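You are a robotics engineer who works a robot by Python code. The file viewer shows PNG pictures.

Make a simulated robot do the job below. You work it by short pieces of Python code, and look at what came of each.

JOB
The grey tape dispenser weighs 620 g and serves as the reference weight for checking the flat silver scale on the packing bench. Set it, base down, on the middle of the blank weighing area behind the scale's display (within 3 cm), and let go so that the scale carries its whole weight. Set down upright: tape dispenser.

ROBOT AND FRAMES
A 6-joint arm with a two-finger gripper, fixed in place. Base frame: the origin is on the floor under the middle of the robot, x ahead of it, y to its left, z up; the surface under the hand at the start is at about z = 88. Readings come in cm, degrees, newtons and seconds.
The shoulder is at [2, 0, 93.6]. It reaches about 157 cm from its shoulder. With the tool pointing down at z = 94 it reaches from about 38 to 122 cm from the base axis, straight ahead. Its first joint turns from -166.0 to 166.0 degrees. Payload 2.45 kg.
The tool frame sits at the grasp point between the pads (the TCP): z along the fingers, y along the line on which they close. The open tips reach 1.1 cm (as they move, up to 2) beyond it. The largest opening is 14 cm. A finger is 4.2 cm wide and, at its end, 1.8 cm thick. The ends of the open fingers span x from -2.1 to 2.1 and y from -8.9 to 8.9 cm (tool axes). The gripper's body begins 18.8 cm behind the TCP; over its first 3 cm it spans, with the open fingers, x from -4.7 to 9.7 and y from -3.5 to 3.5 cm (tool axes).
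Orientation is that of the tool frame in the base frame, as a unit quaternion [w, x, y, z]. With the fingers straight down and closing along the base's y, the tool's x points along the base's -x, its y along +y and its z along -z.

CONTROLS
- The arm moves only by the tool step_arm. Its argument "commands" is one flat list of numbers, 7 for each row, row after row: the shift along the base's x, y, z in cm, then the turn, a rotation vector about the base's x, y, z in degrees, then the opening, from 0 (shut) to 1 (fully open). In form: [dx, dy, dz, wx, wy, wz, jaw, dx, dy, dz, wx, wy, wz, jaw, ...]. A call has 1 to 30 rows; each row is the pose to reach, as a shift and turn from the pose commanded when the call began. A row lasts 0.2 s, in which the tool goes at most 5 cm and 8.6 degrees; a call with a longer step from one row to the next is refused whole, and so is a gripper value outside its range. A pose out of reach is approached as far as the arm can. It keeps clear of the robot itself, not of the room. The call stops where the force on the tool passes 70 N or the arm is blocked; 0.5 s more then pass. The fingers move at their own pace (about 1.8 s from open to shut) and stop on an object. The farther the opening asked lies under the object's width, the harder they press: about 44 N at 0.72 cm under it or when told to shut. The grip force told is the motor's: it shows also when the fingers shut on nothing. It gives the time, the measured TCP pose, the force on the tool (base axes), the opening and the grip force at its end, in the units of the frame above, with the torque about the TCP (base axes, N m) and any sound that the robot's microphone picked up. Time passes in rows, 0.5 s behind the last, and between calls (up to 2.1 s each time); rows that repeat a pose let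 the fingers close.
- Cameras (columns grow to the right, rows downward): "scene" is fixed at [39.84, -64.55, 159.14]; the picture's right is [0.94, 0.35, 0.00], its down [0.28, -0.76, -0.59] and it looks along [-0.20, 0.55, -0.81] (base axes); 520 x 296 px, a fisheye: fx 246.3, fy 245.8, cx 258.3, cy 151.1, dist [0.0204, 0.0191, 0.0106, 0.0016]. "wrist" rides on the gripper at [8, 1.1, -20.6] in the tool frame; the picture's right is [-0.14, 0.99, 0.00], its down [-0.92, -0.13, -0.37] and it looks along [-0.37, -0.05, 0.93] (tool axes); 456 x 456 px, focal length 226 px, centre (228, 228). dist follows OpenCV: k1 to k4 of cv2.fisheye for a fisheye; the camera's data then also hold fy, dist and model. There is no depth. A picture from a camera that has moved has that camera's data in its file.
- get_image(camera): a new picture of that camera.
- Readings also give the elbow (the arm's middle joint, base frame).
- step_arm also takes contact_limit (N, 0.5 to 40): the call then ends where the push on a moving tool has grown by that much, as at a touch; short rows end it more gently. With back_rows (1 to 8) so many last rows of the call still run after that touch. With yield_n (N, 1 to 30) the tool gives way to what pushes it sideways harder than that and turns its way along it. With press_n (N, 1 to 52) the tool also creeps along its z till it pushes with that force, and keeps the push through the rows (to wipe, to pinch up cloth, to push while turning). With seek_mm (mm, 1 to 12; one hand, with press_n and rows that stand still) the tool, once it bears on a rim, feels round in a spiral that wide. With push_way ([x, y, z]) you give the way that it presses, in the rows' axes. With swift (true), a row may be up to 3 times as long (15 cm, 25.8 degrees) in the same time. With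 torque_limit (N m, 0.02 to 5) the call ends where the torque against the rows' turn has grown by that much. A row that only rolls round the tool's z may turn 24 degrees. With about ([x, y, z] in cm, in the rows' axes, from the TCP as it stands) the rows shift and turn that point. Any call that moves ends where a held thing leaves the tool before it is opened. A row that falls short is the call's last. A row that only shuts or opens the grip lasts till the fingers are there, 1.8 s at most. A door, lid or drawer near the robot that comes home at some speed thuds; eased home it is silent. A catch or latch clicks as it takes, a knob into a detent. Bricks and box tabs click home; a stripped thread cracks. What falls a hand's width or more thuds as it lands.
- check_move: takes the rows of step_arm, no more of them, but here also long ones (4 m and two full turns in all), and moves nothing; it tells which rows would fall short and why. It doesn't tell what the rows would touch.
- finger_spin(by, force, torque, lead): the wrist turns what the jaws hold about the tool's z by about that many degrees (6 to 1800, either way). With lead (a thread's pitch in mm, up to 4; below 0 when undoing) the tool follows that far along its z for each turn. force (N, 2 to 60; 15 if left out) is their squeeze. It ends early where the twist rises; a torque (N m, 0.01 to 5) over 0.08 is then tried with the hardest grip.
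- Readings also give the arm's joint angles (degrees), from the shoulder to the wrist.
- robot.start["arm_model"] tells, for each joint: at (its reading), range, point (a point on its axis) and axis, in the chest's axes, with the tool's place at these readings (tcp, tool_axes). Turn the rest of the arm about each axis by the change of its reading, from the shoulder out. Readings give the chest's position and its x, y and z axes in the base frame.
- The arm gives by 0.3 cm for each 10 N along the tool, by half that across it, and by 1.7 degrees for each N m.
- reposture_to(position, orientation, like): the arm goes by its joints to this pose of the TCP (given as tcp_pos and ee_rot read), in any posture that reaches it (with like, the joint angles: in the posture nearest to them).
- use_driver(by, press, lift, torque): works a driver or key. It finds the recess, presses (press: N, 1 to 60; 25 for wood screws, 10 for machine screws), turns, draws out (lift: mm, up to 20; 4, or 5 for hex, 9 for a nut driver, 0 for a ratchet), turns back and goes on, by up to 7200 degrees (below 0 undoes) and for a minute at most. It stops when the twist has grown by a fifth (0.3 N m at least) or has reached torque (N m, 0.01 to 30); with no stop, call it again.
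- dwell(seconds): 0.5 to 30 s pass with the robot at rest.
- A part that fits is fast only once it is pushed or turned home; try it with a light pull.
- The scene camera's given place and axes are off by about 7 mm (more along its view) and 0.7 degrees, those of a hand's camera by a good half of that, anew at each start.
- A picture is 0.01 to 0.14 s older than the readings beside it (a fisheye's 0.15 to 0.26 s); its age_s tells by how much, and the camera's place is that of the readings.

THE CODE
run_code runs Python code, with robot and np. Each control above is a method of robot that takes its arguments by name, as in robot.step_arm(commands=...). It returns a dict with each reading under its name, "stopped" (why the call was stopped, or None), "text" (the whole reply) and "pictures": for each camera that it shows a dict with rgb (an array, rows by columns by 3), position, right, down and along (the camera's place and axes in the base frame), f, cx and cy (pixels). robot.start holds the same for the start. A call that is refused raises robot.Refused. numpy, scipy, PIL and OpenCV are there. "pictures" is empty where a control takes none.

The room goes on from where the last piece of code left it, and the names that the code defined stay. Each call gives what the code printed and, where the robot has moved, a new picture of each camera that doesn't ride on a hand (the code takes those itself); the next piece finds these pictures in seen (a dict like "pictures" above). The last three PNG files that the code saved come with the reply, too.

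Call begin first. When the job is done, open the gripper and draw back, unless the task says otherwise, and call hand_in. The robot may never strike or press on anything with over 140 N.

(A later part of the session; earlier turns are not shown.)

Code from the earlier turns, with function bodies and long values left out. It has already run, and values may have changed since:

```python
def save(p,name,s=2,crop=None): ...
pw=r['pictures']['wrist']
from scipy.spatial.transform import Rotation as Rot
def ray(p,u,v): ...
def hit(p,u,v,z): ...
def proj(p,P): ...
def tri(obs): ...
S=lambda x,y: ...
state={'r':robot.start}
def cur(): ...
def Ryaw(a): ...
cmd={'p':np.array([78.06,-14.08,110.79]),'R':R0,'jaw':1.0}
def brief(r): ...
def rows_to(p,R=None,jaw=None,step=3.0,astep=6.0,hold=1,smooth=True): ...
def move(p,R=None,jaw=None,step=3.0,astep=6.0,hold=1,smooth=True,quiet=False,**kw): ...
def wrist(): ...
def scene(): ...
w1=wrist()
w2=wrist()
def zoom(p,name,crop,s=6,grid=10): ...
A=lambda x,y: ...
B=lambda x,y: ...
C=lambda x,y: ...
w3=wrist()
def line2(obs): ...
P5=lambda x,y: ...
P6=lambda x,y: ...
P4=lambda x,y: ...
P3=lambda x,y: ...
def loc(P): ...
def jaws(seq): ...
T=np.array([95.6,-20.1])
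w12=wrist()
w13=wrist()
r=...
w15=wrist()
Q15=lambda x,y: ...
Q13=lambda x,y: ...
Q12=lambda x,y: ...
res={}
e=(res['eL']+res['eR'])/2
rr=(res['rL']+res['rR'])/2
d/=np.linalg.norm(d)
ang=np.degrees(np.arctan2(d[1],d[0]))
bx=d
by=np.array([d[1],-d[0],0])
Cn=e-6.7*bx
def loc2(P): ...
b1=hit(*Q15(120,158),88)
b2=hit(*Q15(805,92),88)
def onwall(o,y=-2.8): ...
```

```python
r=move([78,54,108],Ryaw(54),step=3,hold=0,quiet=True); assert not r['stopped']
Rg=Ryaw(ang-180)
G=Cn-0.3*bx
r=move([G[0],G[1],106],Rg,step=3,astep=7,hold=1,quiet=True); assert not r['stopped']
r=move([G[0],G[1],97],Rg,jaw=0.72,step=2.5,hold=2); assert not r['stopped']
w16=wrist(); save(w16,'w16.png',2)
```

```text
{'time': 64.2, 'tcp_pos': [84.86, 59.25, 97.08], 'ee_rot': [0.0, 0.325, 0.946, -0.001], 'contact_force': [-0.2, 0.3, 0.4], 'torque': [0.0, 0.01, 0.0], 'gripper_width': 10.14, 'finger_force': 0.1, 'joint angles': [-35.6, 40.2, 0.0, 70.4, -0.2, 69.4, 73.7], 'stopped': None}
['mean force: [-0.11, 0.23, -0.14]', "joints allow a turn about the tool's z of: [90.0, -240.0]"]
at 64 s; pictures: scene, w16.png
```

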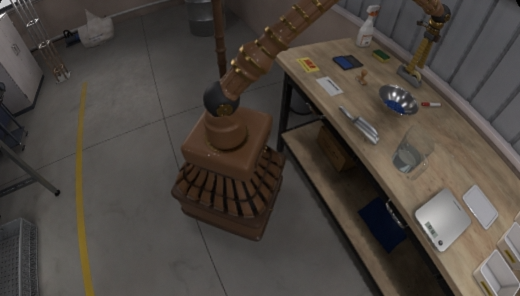

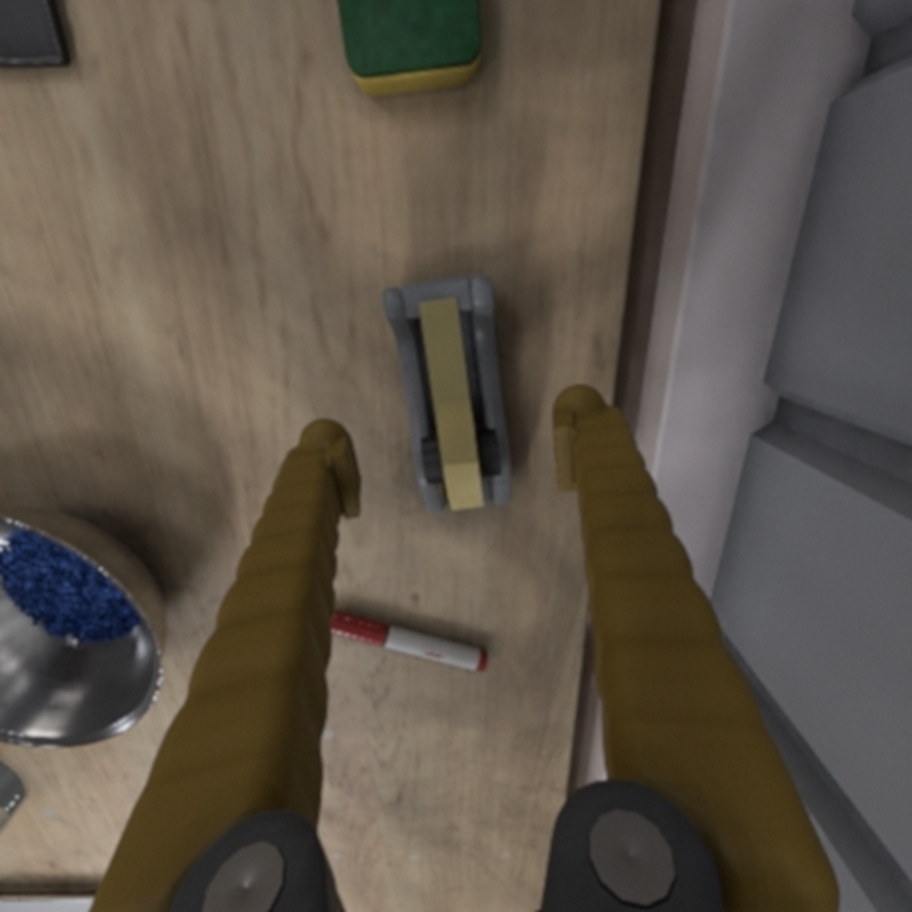

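```python
r=move([G[0],G[1],90.25],Rg,step=1.0,hold=2,contact_limit=6); assert not r['stopped']
r=jaws([0.55,0.5,0.46,0.43,0.40,0.37,0.3,0.0,0.0,0.0]); assert not r['stopped']
w17=wrist(); save(w17,'w17.png',2)
r=move([G[0],G[1],91.4],Rg,step=0.4,hold=4); assert not r['stopped']
w18=wrist()
r=robot.dwell(seconds=8); brief(r)
w19=wrist()
zoom(w18,'a.png',(165,130,290,300),5)
zoom(w19,'b.png',(165,130,290,300),5)
```

```text
{'time': 67.8, 'tcp_pos': [84.89, 59.28, 90.13], 'ee_rot': [0.0, 0.325, 0.946, -0.001], 'contact_force': [-1.0, -0.2, 0.7], 'torque': [0.01, -0.01, 0.01], 'gripper_width': 10.14, 'finger_force': 0.0, 'joint angles': [-35.7, 42.1, 0.0, 74.2, -0.2, 63.8, 73.8], 'stopped': None}
['mean force: [0.01, -0.11, -0.13]', "joints allow a turn about the tool's z of: [90.0, -240.0]"]
{'time': 71.7, 'tcp_pos': [84.96, 59.3, 90.23], 'ee_rot': [-0.001, 0.325, 0.946, 0.001], 'contact_force': [-0.1, 1.2, 0.9], 'torque': [-0.19, -0.22, 0.06], 'gripper_width': 6.1, 'finger_force': 41.1, 'joint angles': [-35.5, 42.0, 0.0, 74.4, 0.2, 63.6, 73.4], 'stopped': None}
['mean force: [-0.27, 0.21, 1.15]', "joints allow a turn about the tool's z of: [90.0, -240.0]"]
{'time': 73.5, 'tcp_pos': [84.76, 59.19, 91.22], 'ee_rot': [-0.001, 0.325, 0.946, 0.001], 'contact_force': [0.5, 0.2, -5.4], 'torque': [-0.02, -0.02, -0.02], 'gripper_width': 6.1, 'finger_force': 41.2, 'joint angles': [-35.5, 41.7, 0.0, 73.8, 0.2, 64.6, 73.4], 'stopped': None}
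['mean force: [0.02, 0.27, -6.25]', "joints allow a turn about the tool's z of: [90.0, -240.0]"]
{'time': 81.5, 'tcp_pos': [84.76, 59.19, 91.22], 'ee_rot': [-0.001, 0.325, 0.946, 0.001], 'contact_force': [-0.2, -0.7, -6.2], 'torque': [-0.05, -0.04, 0.01], 'gripper_width': 6.1, 'finger_force': 41.3, 'joint angles': [-35.5, 41.7, 0.0, 73.8, 0.2, 64.6, 73.4], 'stopped': None}
['mean force: [-0.02, 0.08, -6.16]']
at 82 s; pictures: scene, w17.png, a.png, b.png
```

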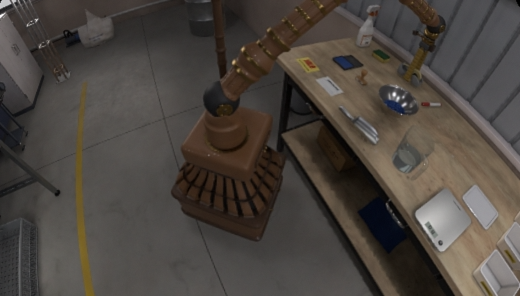

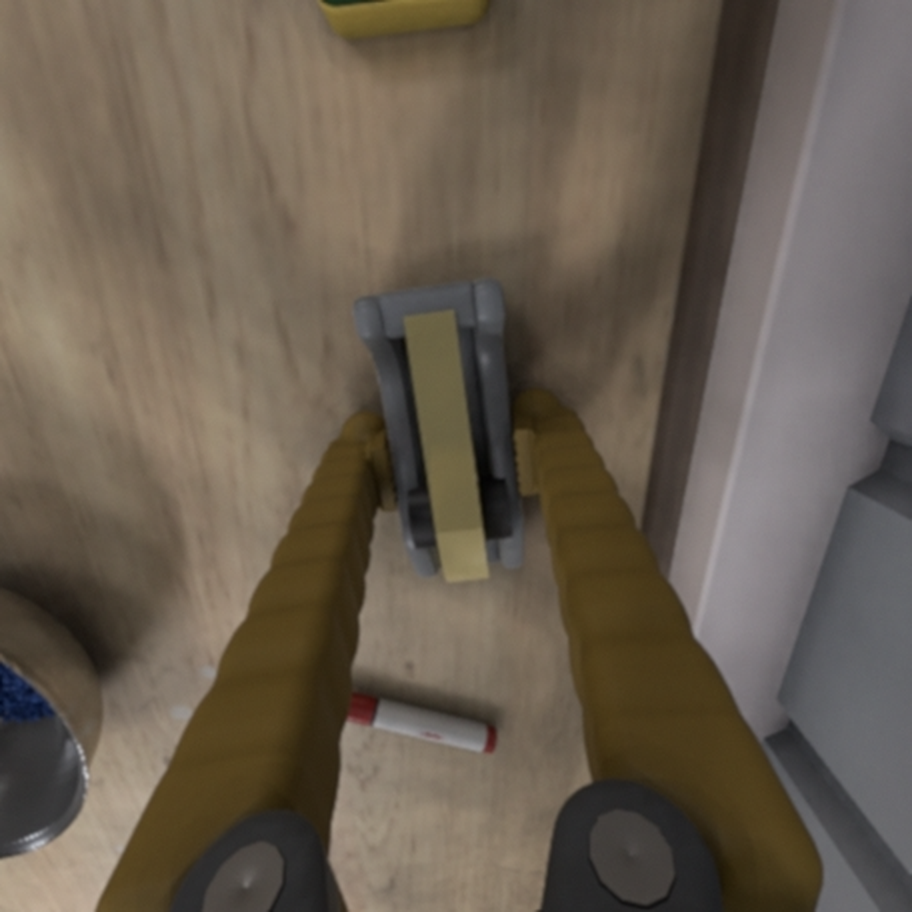

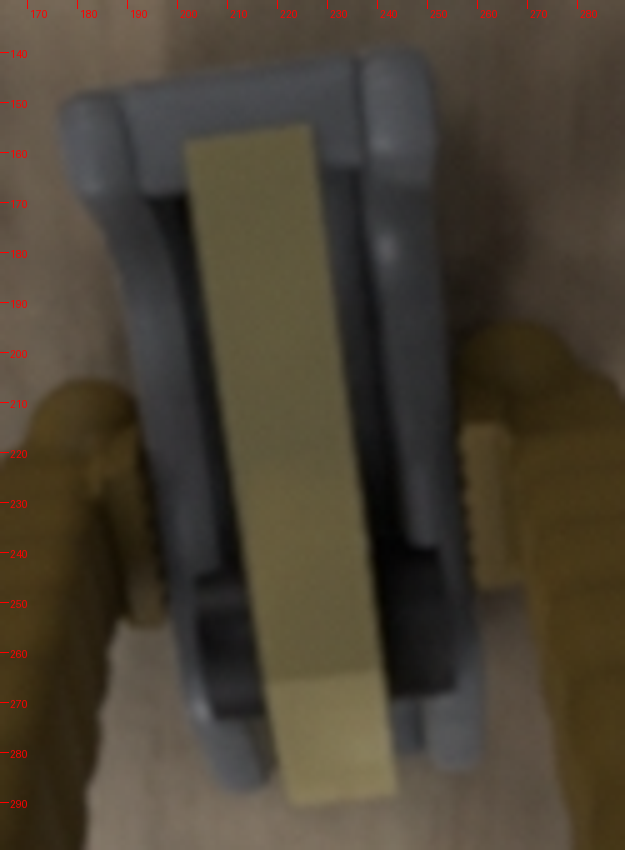

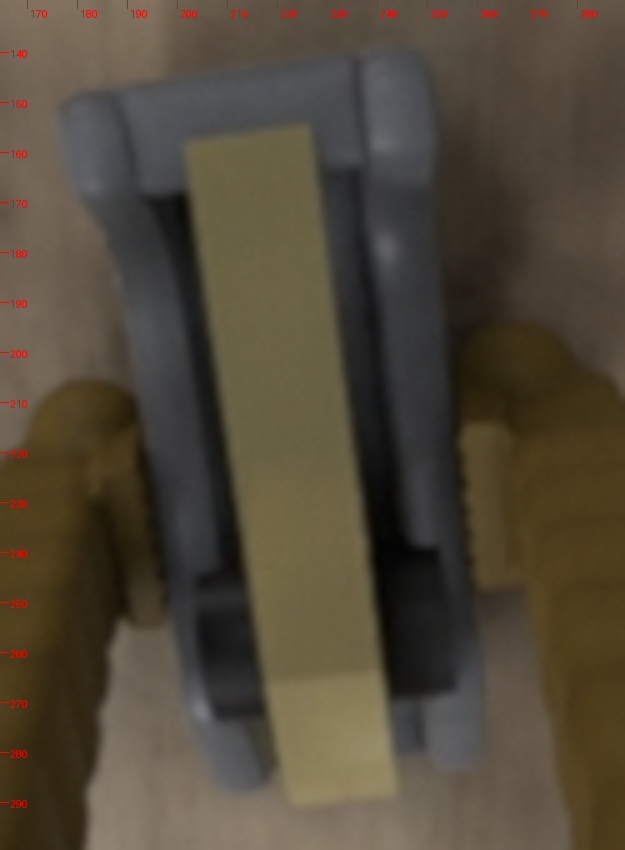

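```python
def held(r): return (not r['stopped']) and r['gripper_width']>5.8
r=move([G[0]-0.5,G[1]-1,93.5],Rg,step=0.4,hold=2); assert held(r)
r=move([G[0]-1,G[1]-3,95.5],Rg,step=0.4,hold=3); assert held(r)
w20=wrist(); save(w20,'w20.png',2)
```

```text
{'time': 83.8, 'tcp_pos': [84.39, 58.35, 93.43], 'ee_rot': [-0.001, 0.325, 0.946, 0.001], 'contact_force': [0.0, -0.3, -6.9], 'torque': [0.0, 0.0, -0.01], 'gripper_width': 6.1, 'finger_force': 41.5, 'joint angles': [-35.2, 40.3, 0.0, 74.2, 0.2, 65.6, 73.1], 'stopped': None}
['mean force: [-0.13, 0.18, -5.61]', "joints allow a turn about the tool's z of: [100.0, -240.0]"]
{'time': 86.7, 'tcp_pos': [84.03, 56.39, 95.37], 'ee_rot': [-0.001, 0.325, 0.946, 0.001], 'contact_force': [-0.2, 0.2, -6.7], 'torque': [0.02, -0.05, 0.0], 'gripper_width': 6.1, 'finger_force': 41.5, 'joint angles': [-34.5, 38.4, 0.0, 75.6, 0.2, 66.0, 72.3], 'stopped': None}
['mean force: [-0.2, -0.02, -5.72]', "joints allow a turn about the tool's z of: [100.0, -240.0]"]
at 87 s; pictures: scene, w20.png
```

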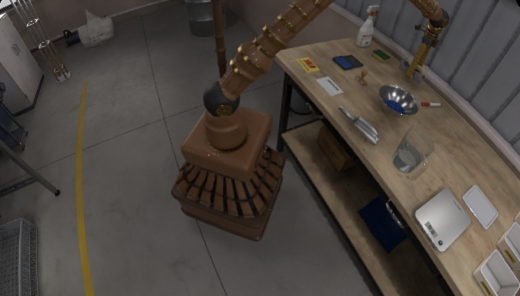

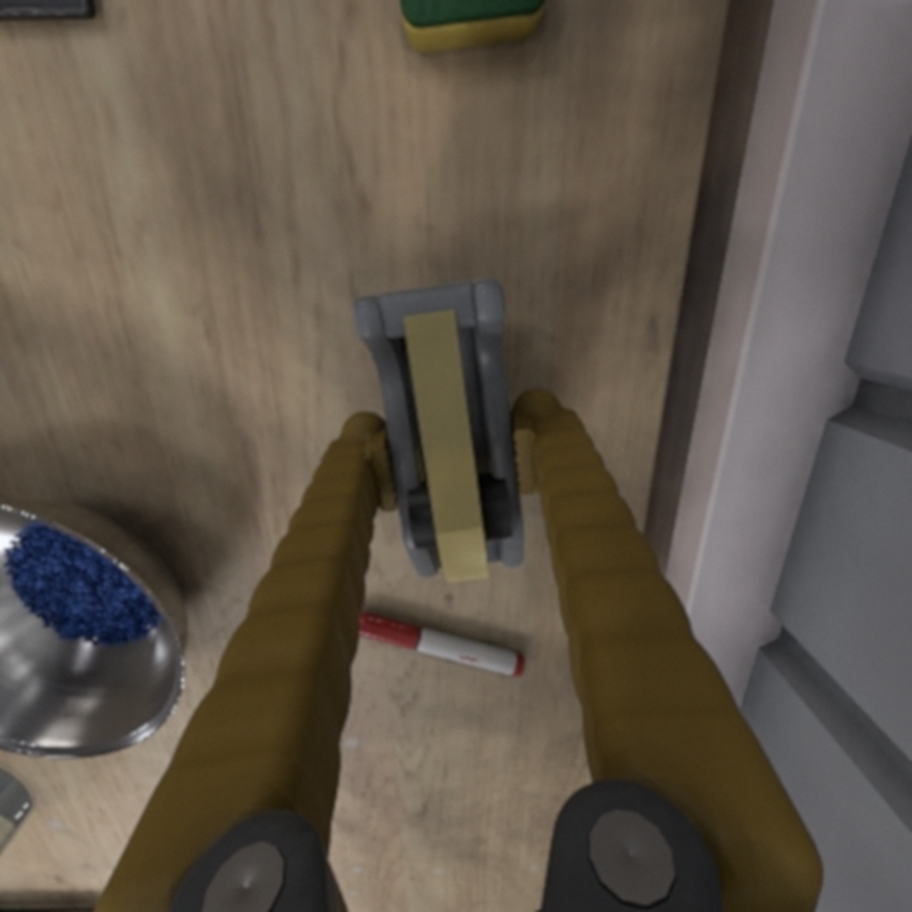

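```python
print('bowl',tri([(w3,455/2,240/2),(w1,868/2,246/2)]),[hit(w3,u/2,v/2,97) for u,v in [(548,240),(455,343),(455,137),(520,310)]])
print('jug rim',tri([(pw,665/2,362/2),(w1,592/2,340/2)]),[hit(w1,u/2,v/2,106) for u,v in [(663,320),(592,403),(490,385)]])
print('lid',[hit(w2,u/2,v/2,89) for u,v in [(598,320),(708,305),(705,437)]])
Rs=Ryaw(-45.7)
r=move([98,36,95.5],Rs,step=1.5,hold=0); assert held(r)
w21=wrist(); save(w21,'w21.png',2)
```

```text
bowl (array([72.99, 28.96, 94.24]), [array([ 0., -0.]), array([-0. , -0.1])]) [array([80.49, 34.36, 97.  ]), array([79.13, 20.81, 97.  ]), array([67.95, 35.7 , 97.  ]), array([82.53, 27.6 , 97.  ])]
jug rim (array([ 76.05,  -2.63, 107.51]), [array([-1.1,  2.6]), array([ 0.6, -1.7])]) [array([ 75.74,   3.52, 106.  ]), array([ 82.02,  -2.47, 106.  ]), array([ 79.19, -11.2 , 106.  ])]
lid [array([104.74,  -9.63,  89.  ]), array([113.52,  -1.  ,  89.  ]), array([125.2 , -11.88,  89.  ])]
{'time': 92.2, 'tcp_pos': [97.99, 35.89, 95.34], 'ee_rot': [-0.002, 0.388, 0.922, -0.001], 'contact_force': [-0.4, 0.4, -6.4], 'torque': [-0.04, -0.06, 0.01], 'gripper_width': 6.1, 'finger_force': 41.4, 'joint angles': [-20.5, 41.3, 0.0, 70.3, 0.0, 68.7, 66.2], 'stopped': None}
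["joints allow a turn about the tool's z of: [100.0, -230.0]"]
at 92 s; pictures: scene, w21.png
```

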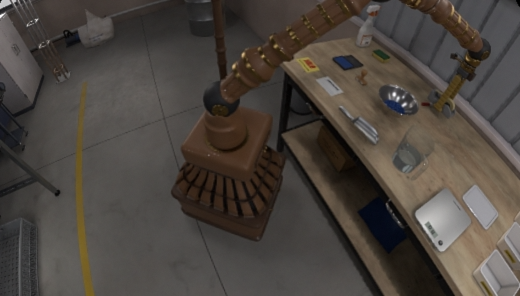

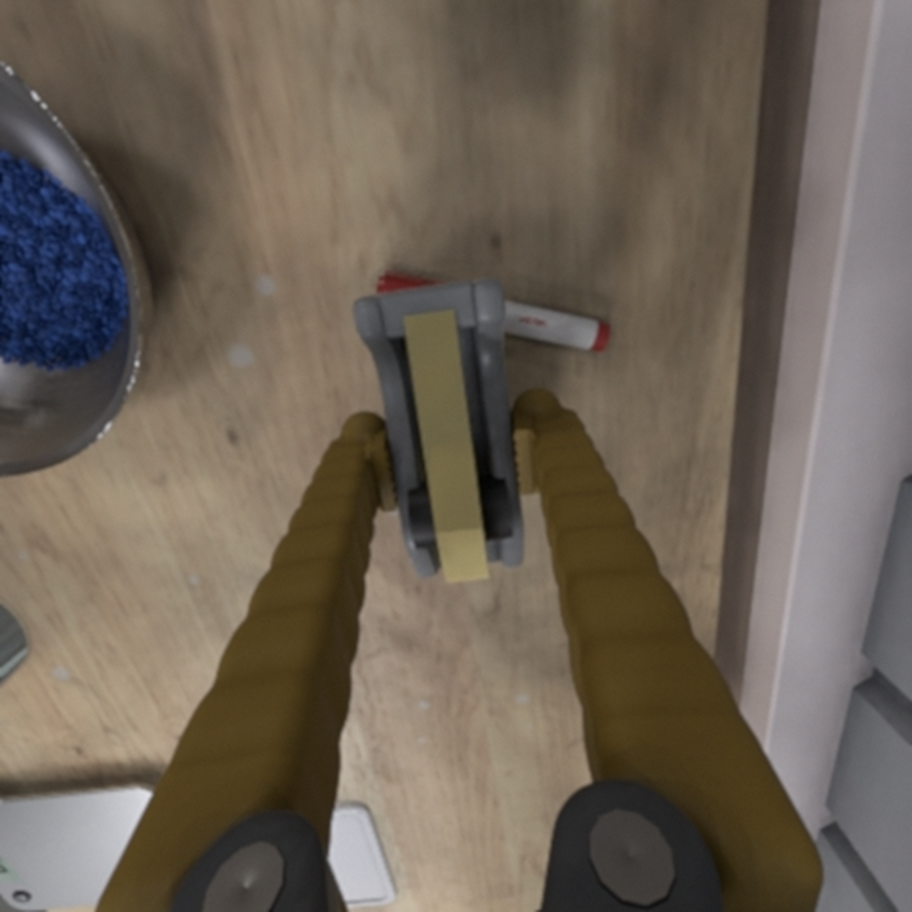

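```python
r=move([101,13,95.5],Rs,step=1.5,hold=0); assert held(r)
r=move([100,-6,95.5],Rs,step=1.5,hold=0); assert held(r)
w22=wrist(); save(w22,'w22.png',2)
sx=np.array([np.cos(np.radians(134.3)),np.sin(np.radians(134.3))])
T2=T-0.3*sx
r=move([T2[0],T2[1],95.5],Rs,step=1.2,hold=3); assert held(r)
w23=wrist(); save(w23,'w23.png',2)
```

```text
{'time': 97.2, 'tcp_pos': [101.0, 12.82, 95.27], 'ee_rot': [-0.002, 0.388, 0.922, -0.001], 'contact_force': [1.1, 0.1, -7.2], 'torque': [-0.03, -0.03, -0.01], 'gripper_width': 6.1, 'finger_force': 41.1, 'joint angles': [-7.4, 38.8, 0.0, 74.9, 0.0, 66.5, 53.0], 'stopped': None}
["joints allow a turn about the tool's z of: [120.0, -220.0]"]
{'time': 101.4, 'tcp_pos': [99.99, -5.99, 95.42], 'ee_rot': [-0.003, 0.388, 0.922, -0.001], 'contact_force': [0.2, 0.1, -6.1], 'torque': [-0.07, -0.02, 0.01], 'gripper_width': 6.1, 'finger_force': 41.0, 'joint angles': [3.5, 37.4, 0.0, 77.5, 0.0, 65.3, 42.2], 'stopped': None}
["joints allow a turn about the tool's z of: [130.0, -210.0]"]
{'time': 105.9, 'tcp_pos': [95.75, -20.44, 95.54], 'ee_rot': [-0.002, 0.388, 0.922, -0.001], 'contact_force': [-0.4, 0.5, -5.7], 'torque': [-0.04, -0.01, 0.0], 'gripper_width': 6.1, 'finger_force': 41.2, 'joint angles': [12.3, 35.6, 0.0, 80.8, -0.1, 63.7, 33.4], 'stopped': None}
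['mean force: [0.17, -0.15, -6.22]', "joints allow a turn about the tool's z of: [130.0, -200.0]"]
at 106 s; pictures: scene, w22.png, w23.png
```

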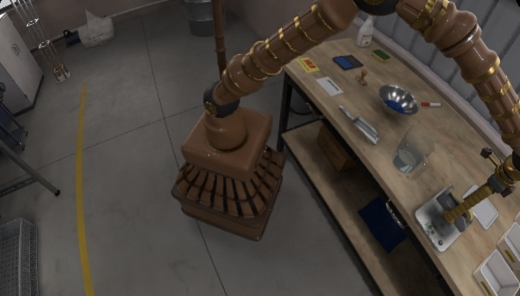

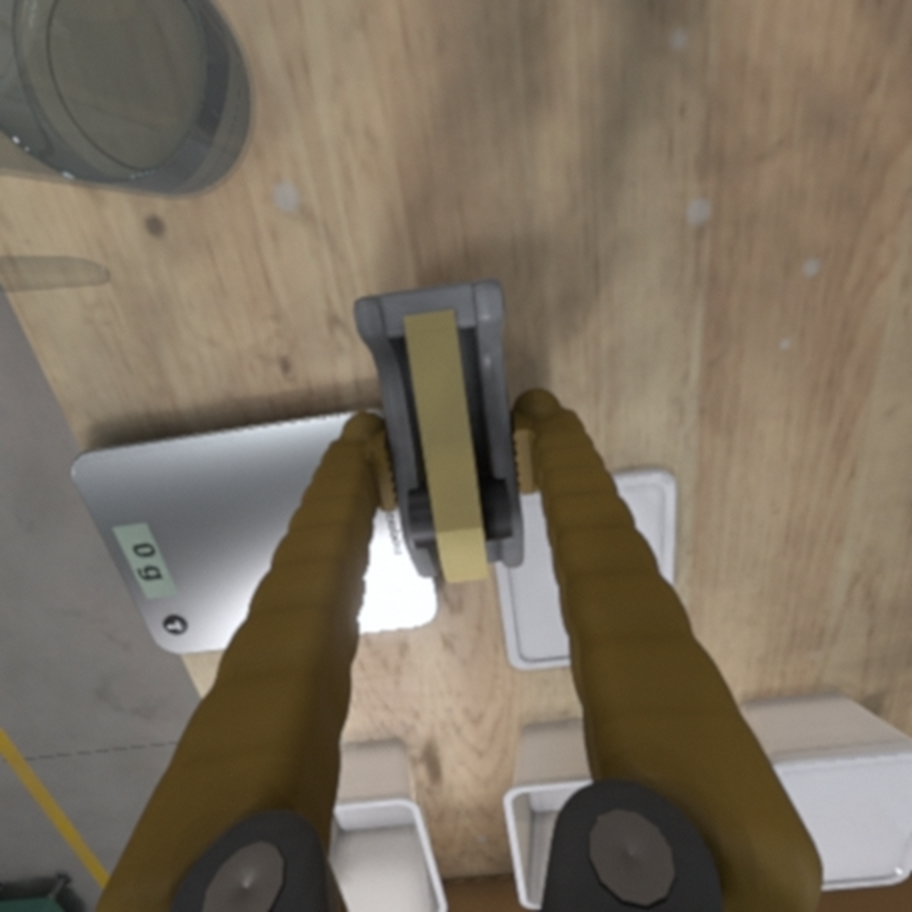

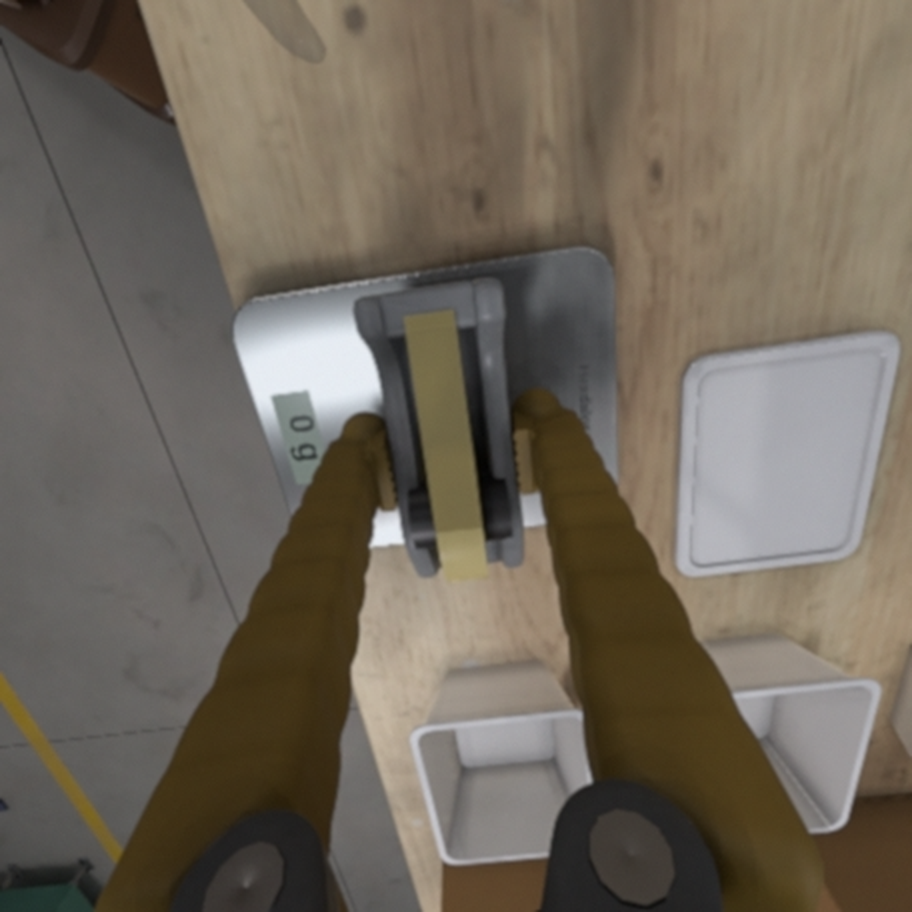

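```python
pts=[hit(w23,u/2-.25,v/2-.25,90) for u,v in [(226,303),(611,244),(308,390),(272,396),(617,450),(385,547),(535,527)]]
so=np.array([94.53,-21.16,90]); sl=np.array([np.cos(np.radians(44.3)),np.sin(np.radians(44.3)),0]); sw=np.array([-sl[1],sl[0],0])
print([np.array([(p-so)@sl,(p-so)@sw]) for p in pts]); p=cur()[0]; print('tcp',(p-so)@sl,(p-so)@sw)
r=move([T2[0],T2[1],93.2],Rs,step=0.6,hold=1,contact_limit=4); assert held(r)
r=move([T2[0],T2[1],91.9],Rs,step=0.08,hold=1,smooth=False,contact_limit=4)
r=robot.dwell(seconds=1); brief(r)
w24=wrist(); save(w24,'w24.png',2)
```

```text
[array([-10.26,   8.18]), array([10.68,  8.23]), array([-7.04,  2.84]), array([-9.24,  2.78]), array([10.88, -3.42]), array([-4.65, -8.34]), array([ 5.47, -8.16])]
tcp 1.3760041406288803 -0.3367678799591373
{'time': 107.5, 'tcp_pos': [95.78, -20.38, 92.97], 'ee_rot': [-0.002, 0.388, 0.922, -0.001], 'contact_force': [-0.6, -1.2, -5.8], 'torque': [0.0, 0.0, 0.01], 'gripper_width': 6.1, 'finger_force': 41.7, 'joint angles': [12.2, 36.4, 0.0, 82.1, -0.1, 61.7, 33.5], 'stopped': None}
["joints allow a turn about the tool's z of: [130.0, -200.0]"]
{'time': 111.5, 'tcp_pos': [95.8, -20.5, 92.03], 'ee_rot': [-0.004, 0.387, 0.922, 0.0], 'contact_force': [-0.7, 0.8, -4.2], 'torque': [0.07, 0.03, 0.04], 'gripper_width': 6.1, 'finger_force': 41.4, 'joint angles': [12.3, 36.9, 0.0, 82.4, 0.1, 61.1, 33.3], 'stopped': "stopped in row 17: the force on the tool changed by as much as was asked; the commanded pose now lies on the row's line, as far along as the tool got"}
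["joints allow a turn about the tool's z of: [130.0, -200.0]", "stopped in row 17: the force on the tool changed by as much as was asked; the commanded pose now lies on the row's line, as far along as the tool got"]
{'time': 112.5, 'tcp_pos': [95.8, -20.5, 92.02], 'ee_rot': [-0.004, 0.387, 0.922, 0.0], 'contact_force': [-0.2, -0.4, -5.0], 'torque': [0.07, 0.01, 0.01], 'gripper_width': 6.1, 'finger_force': 41.3, 'joint angles': [12.3, 36.9, 0.0, 82.3, 0.1, 61.1, 33.3], 'stopped': None}
['mean force: [-0.32, -0.22, -4.57]']
at 113 s; pictures: scene, w24.png
```

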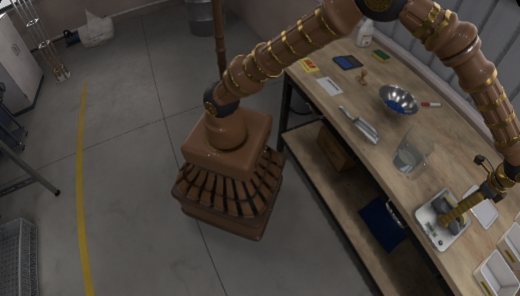

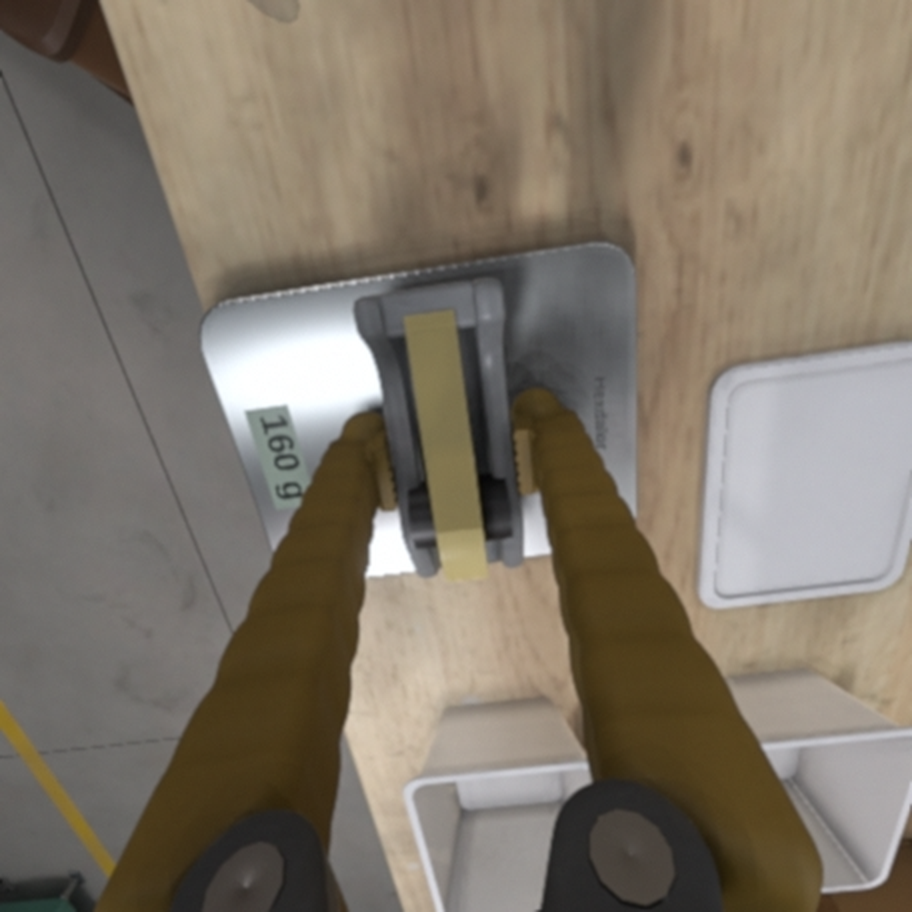

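```python
r=robot.step_arm(commands=[0,0,-0.06,0,0,0,0, 0,0,-0.12,0,0,0,0, 0,0,-0.12,0,0,0,0, 0,0,-0.12,0,0,0,0, 0,0,-0.12,0,0,0,0]); state['r']=r; brief(r)
cmd['p']=cur()[0]
r=jaws([0.40,0.44,0.48,0.52,0.58,0.64,0.64,0.64])
r=robot.dwell(seconds=1); brief(r)
w25=wrist(); save(w25,'w25.png',2)
```

```text
{'time': 113.6, 'tcp_pos': [95.77, -20.41, 92.03], 'ee_rot': [-0.004, 0.39, 0.921, 0.001], 'contact_force': [1.0, 0.7, -2.3], 'torque': [0.25, 0.14, -0.08], 'gripper_width': 6.1, 'finger_force': 41.0, 'joint angles': [12.4, 36.9, 0.0, 82.4, 0.2, 61.1, 33.3], 'stopped': None}
['mean force: [1.2, -0.5, -2.81]', "joints allow a turn about the tool's z of: [140.0, -200.0]"]
{'time': 116.4, 'tcp_pos': [95.82, -20.41, 92.01], 'ee_rot': [-0.003, 0.388, 0.922, -0.001], 'contact_force': [-0.3, 0.6, -0.1], 'torque': [-0.01, -0.01, 0.0], 'gripper_width': 8.92, 'finger_force': 0.0, 'joint angles': [12.3, 36.9, 0.0, 82.4, 0.0, 61.0, 33.4], 'stopped': None}
['mean force: [0.08, 0.08, -0.39]', "joints allow a turn about the tool's z of: [140.0, -200.0]"]
{'time': 117.4, 'tcp_pos': [95.66, -20.44, 91.89], 'ee_rot': [-0.003, 0.388, 0.922, -0.001], 'contact_force': [-0.8, -0.1, -0.5], 'torque': [0.01, 0.05, -0.03], 'gripper_width': 8.92, 'finger_force': 0.1, 'joint angles': [12.3, 36.8, 0.0, 82.5, 0.0, 60.9, 33.4], 'stopped': None}
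['mean force: [-0.06, 0.2, -0.01]']
at 117 s; pictures: scene, w25.png
```

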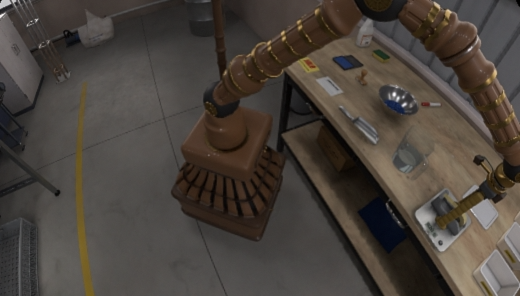

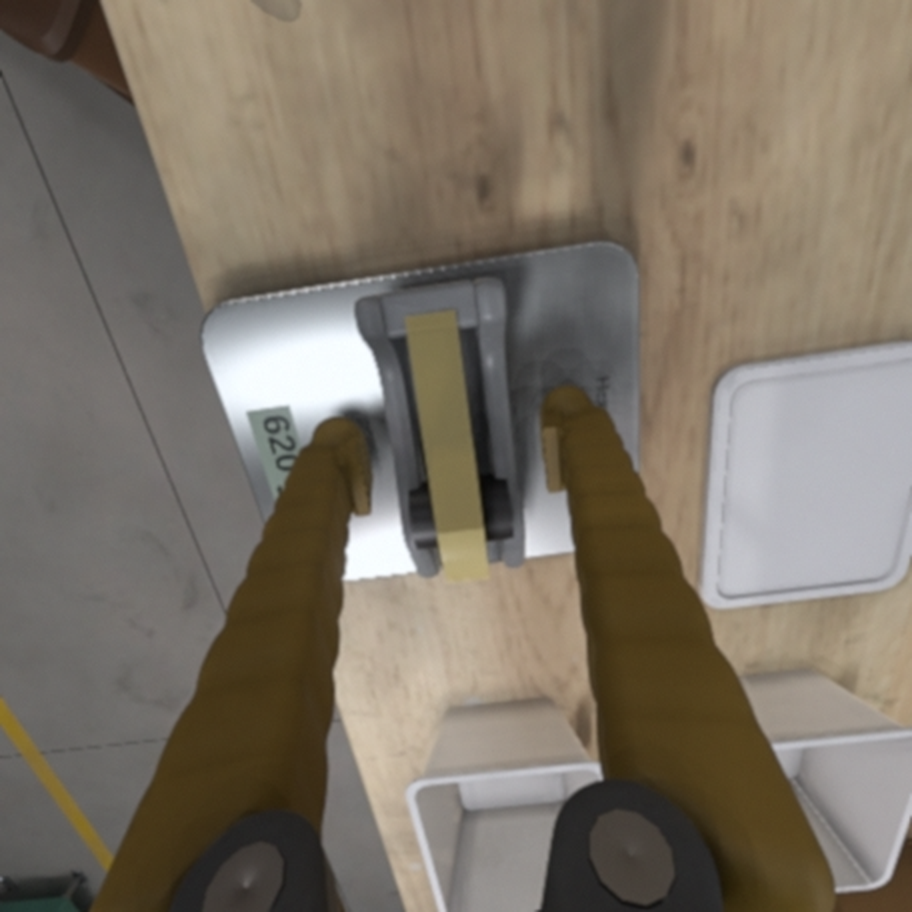

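```python
p=cmd['p'].copy()
r=move([p[0],p[1],104],Rs,step=1.5,hold=1); assert not r['stopped']
r=move([p[0]+3,p[1]-3,106],Rs,jaw=1.0,step=2,hold=3); assert not r['stopped']
w26=wrist(); zoom(w26,'a.png',(140,90,300,230),6)
r=move([96,-21,122],Rs,step=3,hold=2); assert not r['stopped']
robot.dwell(seconds=2)
w27=wrist(); save(w27,'w27.png',2)
save(scene(),'s.png',4,(260,0,520,296))
```

```text
{'time': 120.1, 'tcp_pos': [95.75, -20.39, 103.89], 'ee_rot': [0.005, 0.388, 0.922, -0.001], 'contact_force': [0.7, 0.4, 0.2], 'torque': [-0.02, -0.01, -0.01], 'gripper_width': 8.92, 'finger_force': 0.0, 'joint angles': [12.2, 33.1, 0.0, 76.3, -0.2, 70.2, 33.6], 'stopped': None}
["joints allow a turn about the tool's z of: [130.0, -200.0]"]
{'time': 121.6, 'tcp_pos': [98.84, -23.29, 105.95], 'ee_rot': [0.002, 0.389, 0.921, 0.0], 'contact_force': [-0.6, 0.3, -0.3], 'torque': [0.0, -0.03, 0.0], 'gripper_width': 13.96, 'finger_force': 0.0, 'joint angles': [13.5, 36.0, 0.0, 69.0, -0.1, 74.8, 32.2], 'stopped': None}
['mean force: [-0.11, 0.11, 0.02]', "joints allow a turn about the tool's z of: [140.0, -200.0]"]
{'time': 123.9, 'tcp_pos': [96.04, -20.91, 121.84], 'ee_rot': [0.003, 0.389, 0.921, -0.001], 'contact_force': [-0.3, 0.1, -0.2], 'torque': [0.0, 0.01, 0.01], 'gripper_width': 13.96, 'finger_force': 0.1, 'joint angles': [12.5, 31.9, 0.0, 59.6, -0.1, 88.2, 33.3], 'stopped': None}
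['mean force: [-0.11, -0.6, 0.06]', "joints allow a turn about the tool's z of: [130.0, -200.0]"]
at 126 s; pictures: scene, a.png, w27.png, s.png
```

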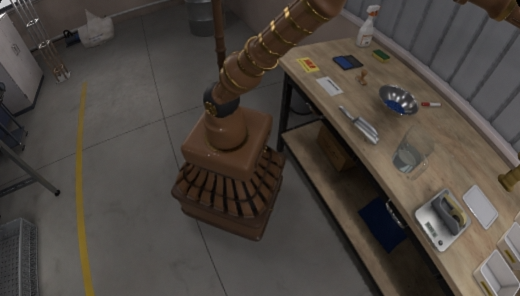

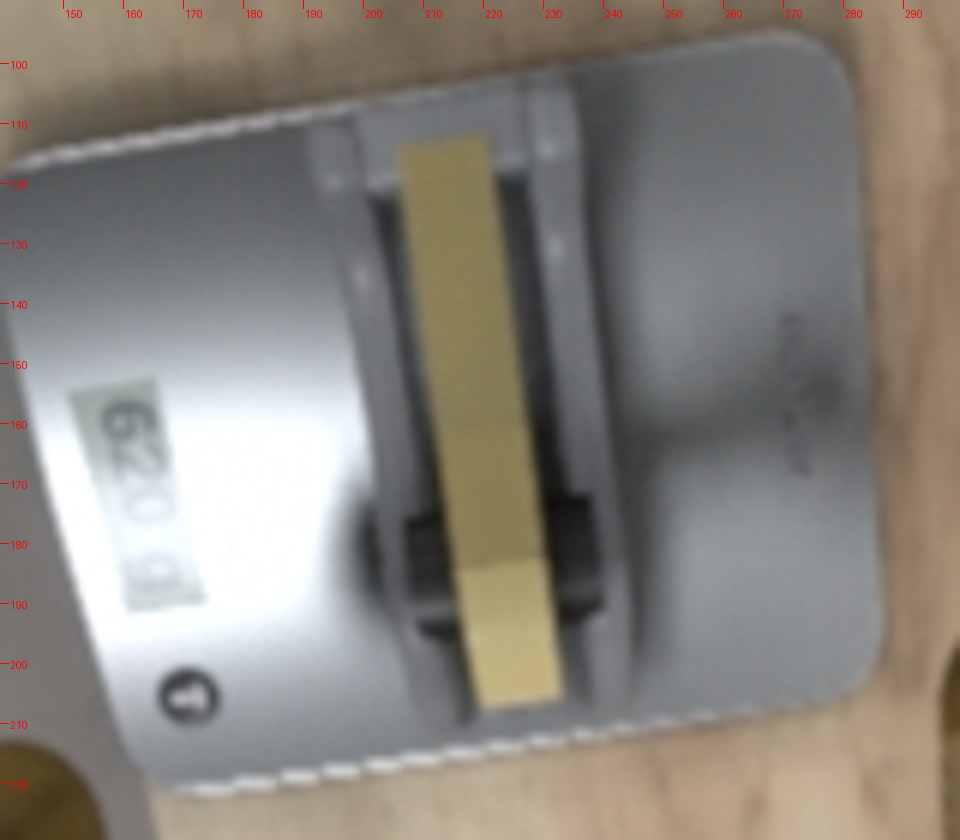

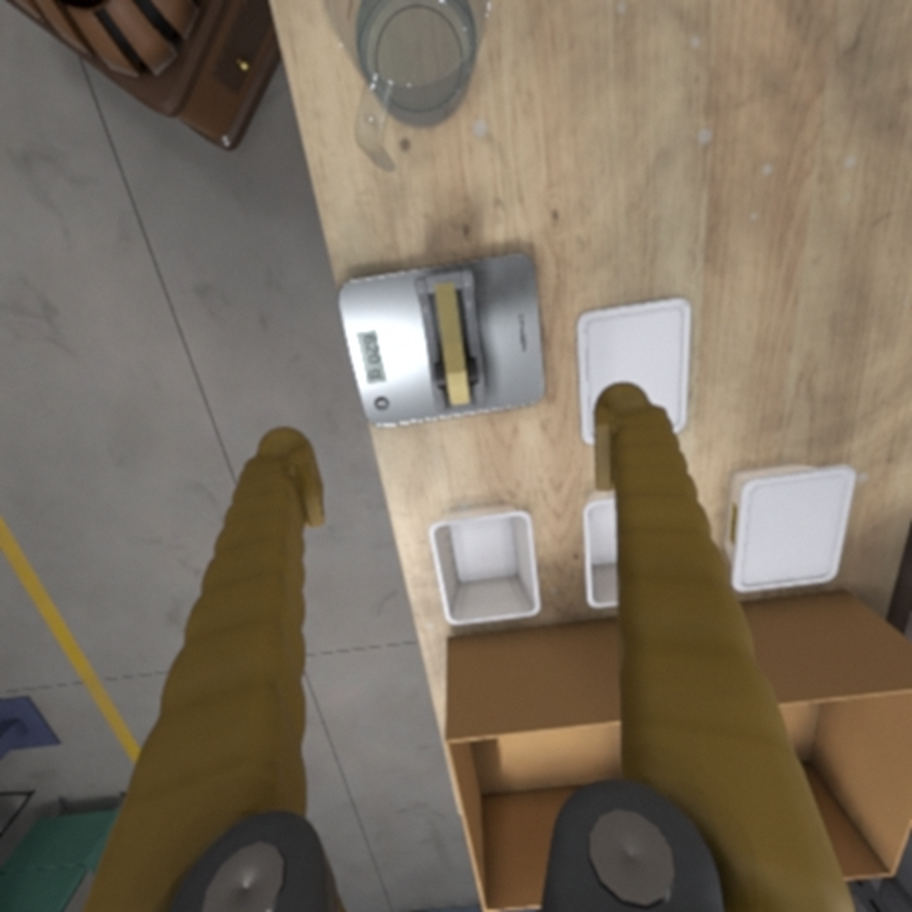

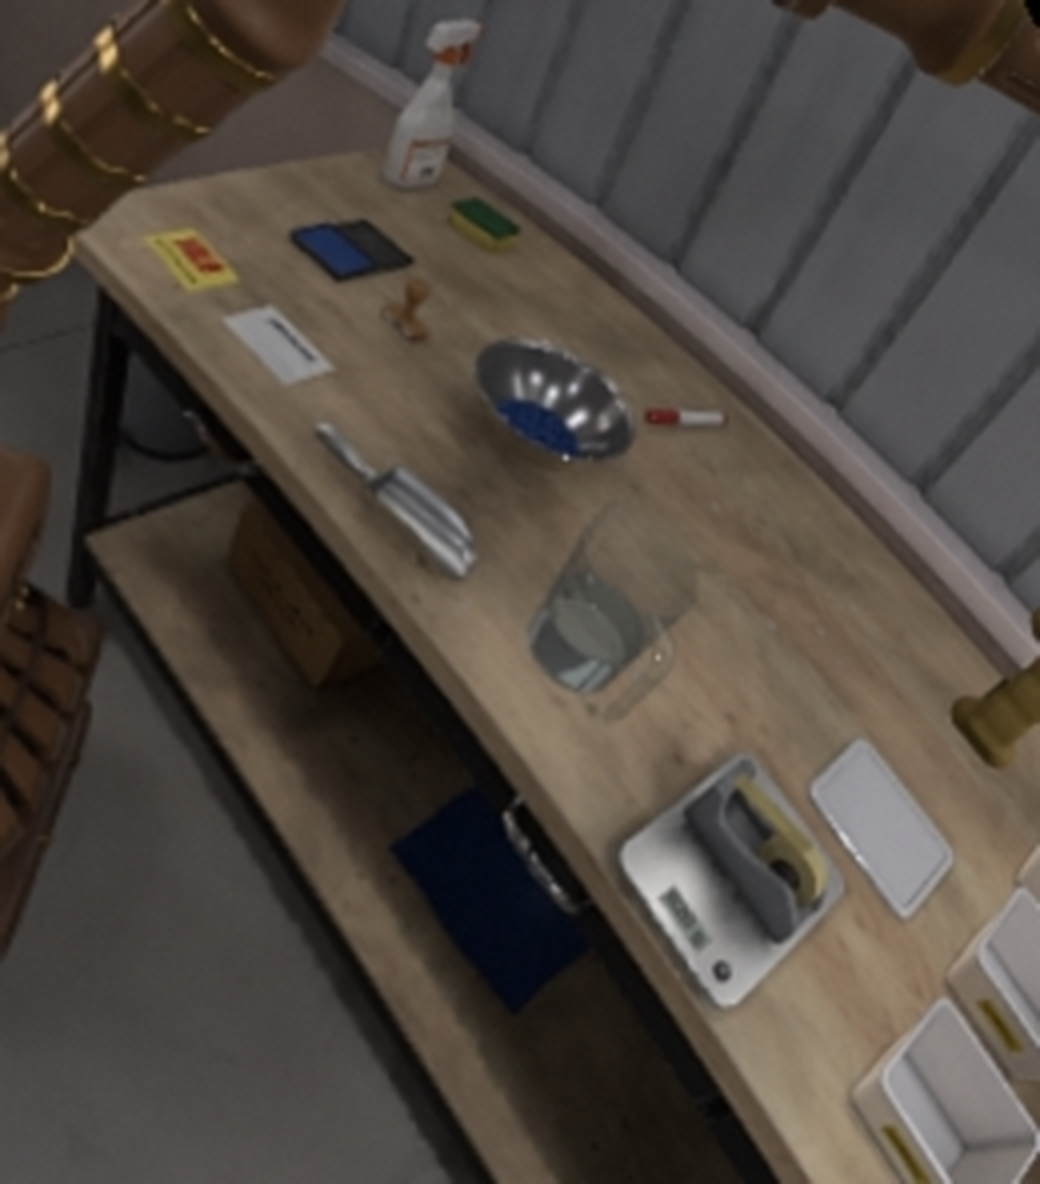

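```python
Z=lambda x,y:(w26,140+x/6-.5,90+y/6-.5)
f=lambda P:np.array([(P-so)@sl,(P-so)@sw])
front=f(hit(*Z(440,92),95)); back=f(hit(*Z(522,718),91.5))
disp=f(hit(*Z(182,490),90)); rear=f(hit(*Z(872,380),90)); s1=f(hit(*Z(450,88),90)); s2=f(hit(*Z(540,745),90))
mid=np.array([(disp[0]+rear[0])/2,(s1[1]+s2[1])/2]); c=(front+back)/2
print(front,back,disp,rear,s1,s2,'mid',mid,'centre',c,'off',np.linalg.norm(c-mid))
```

```text
[1.32 7.41] [ 0.94 -7.11] [-7.09 -0.16] [10.97  0.1 ] [1.36 8.08] [ 1.26 -8.42] mid [ 1.94 -0.17] centre [1.13 0.15] off 0.873138692977064
at 126 s; pictures: none, as the robot has not moved
```

Request:
hand_in()

```text
Handed in.
```

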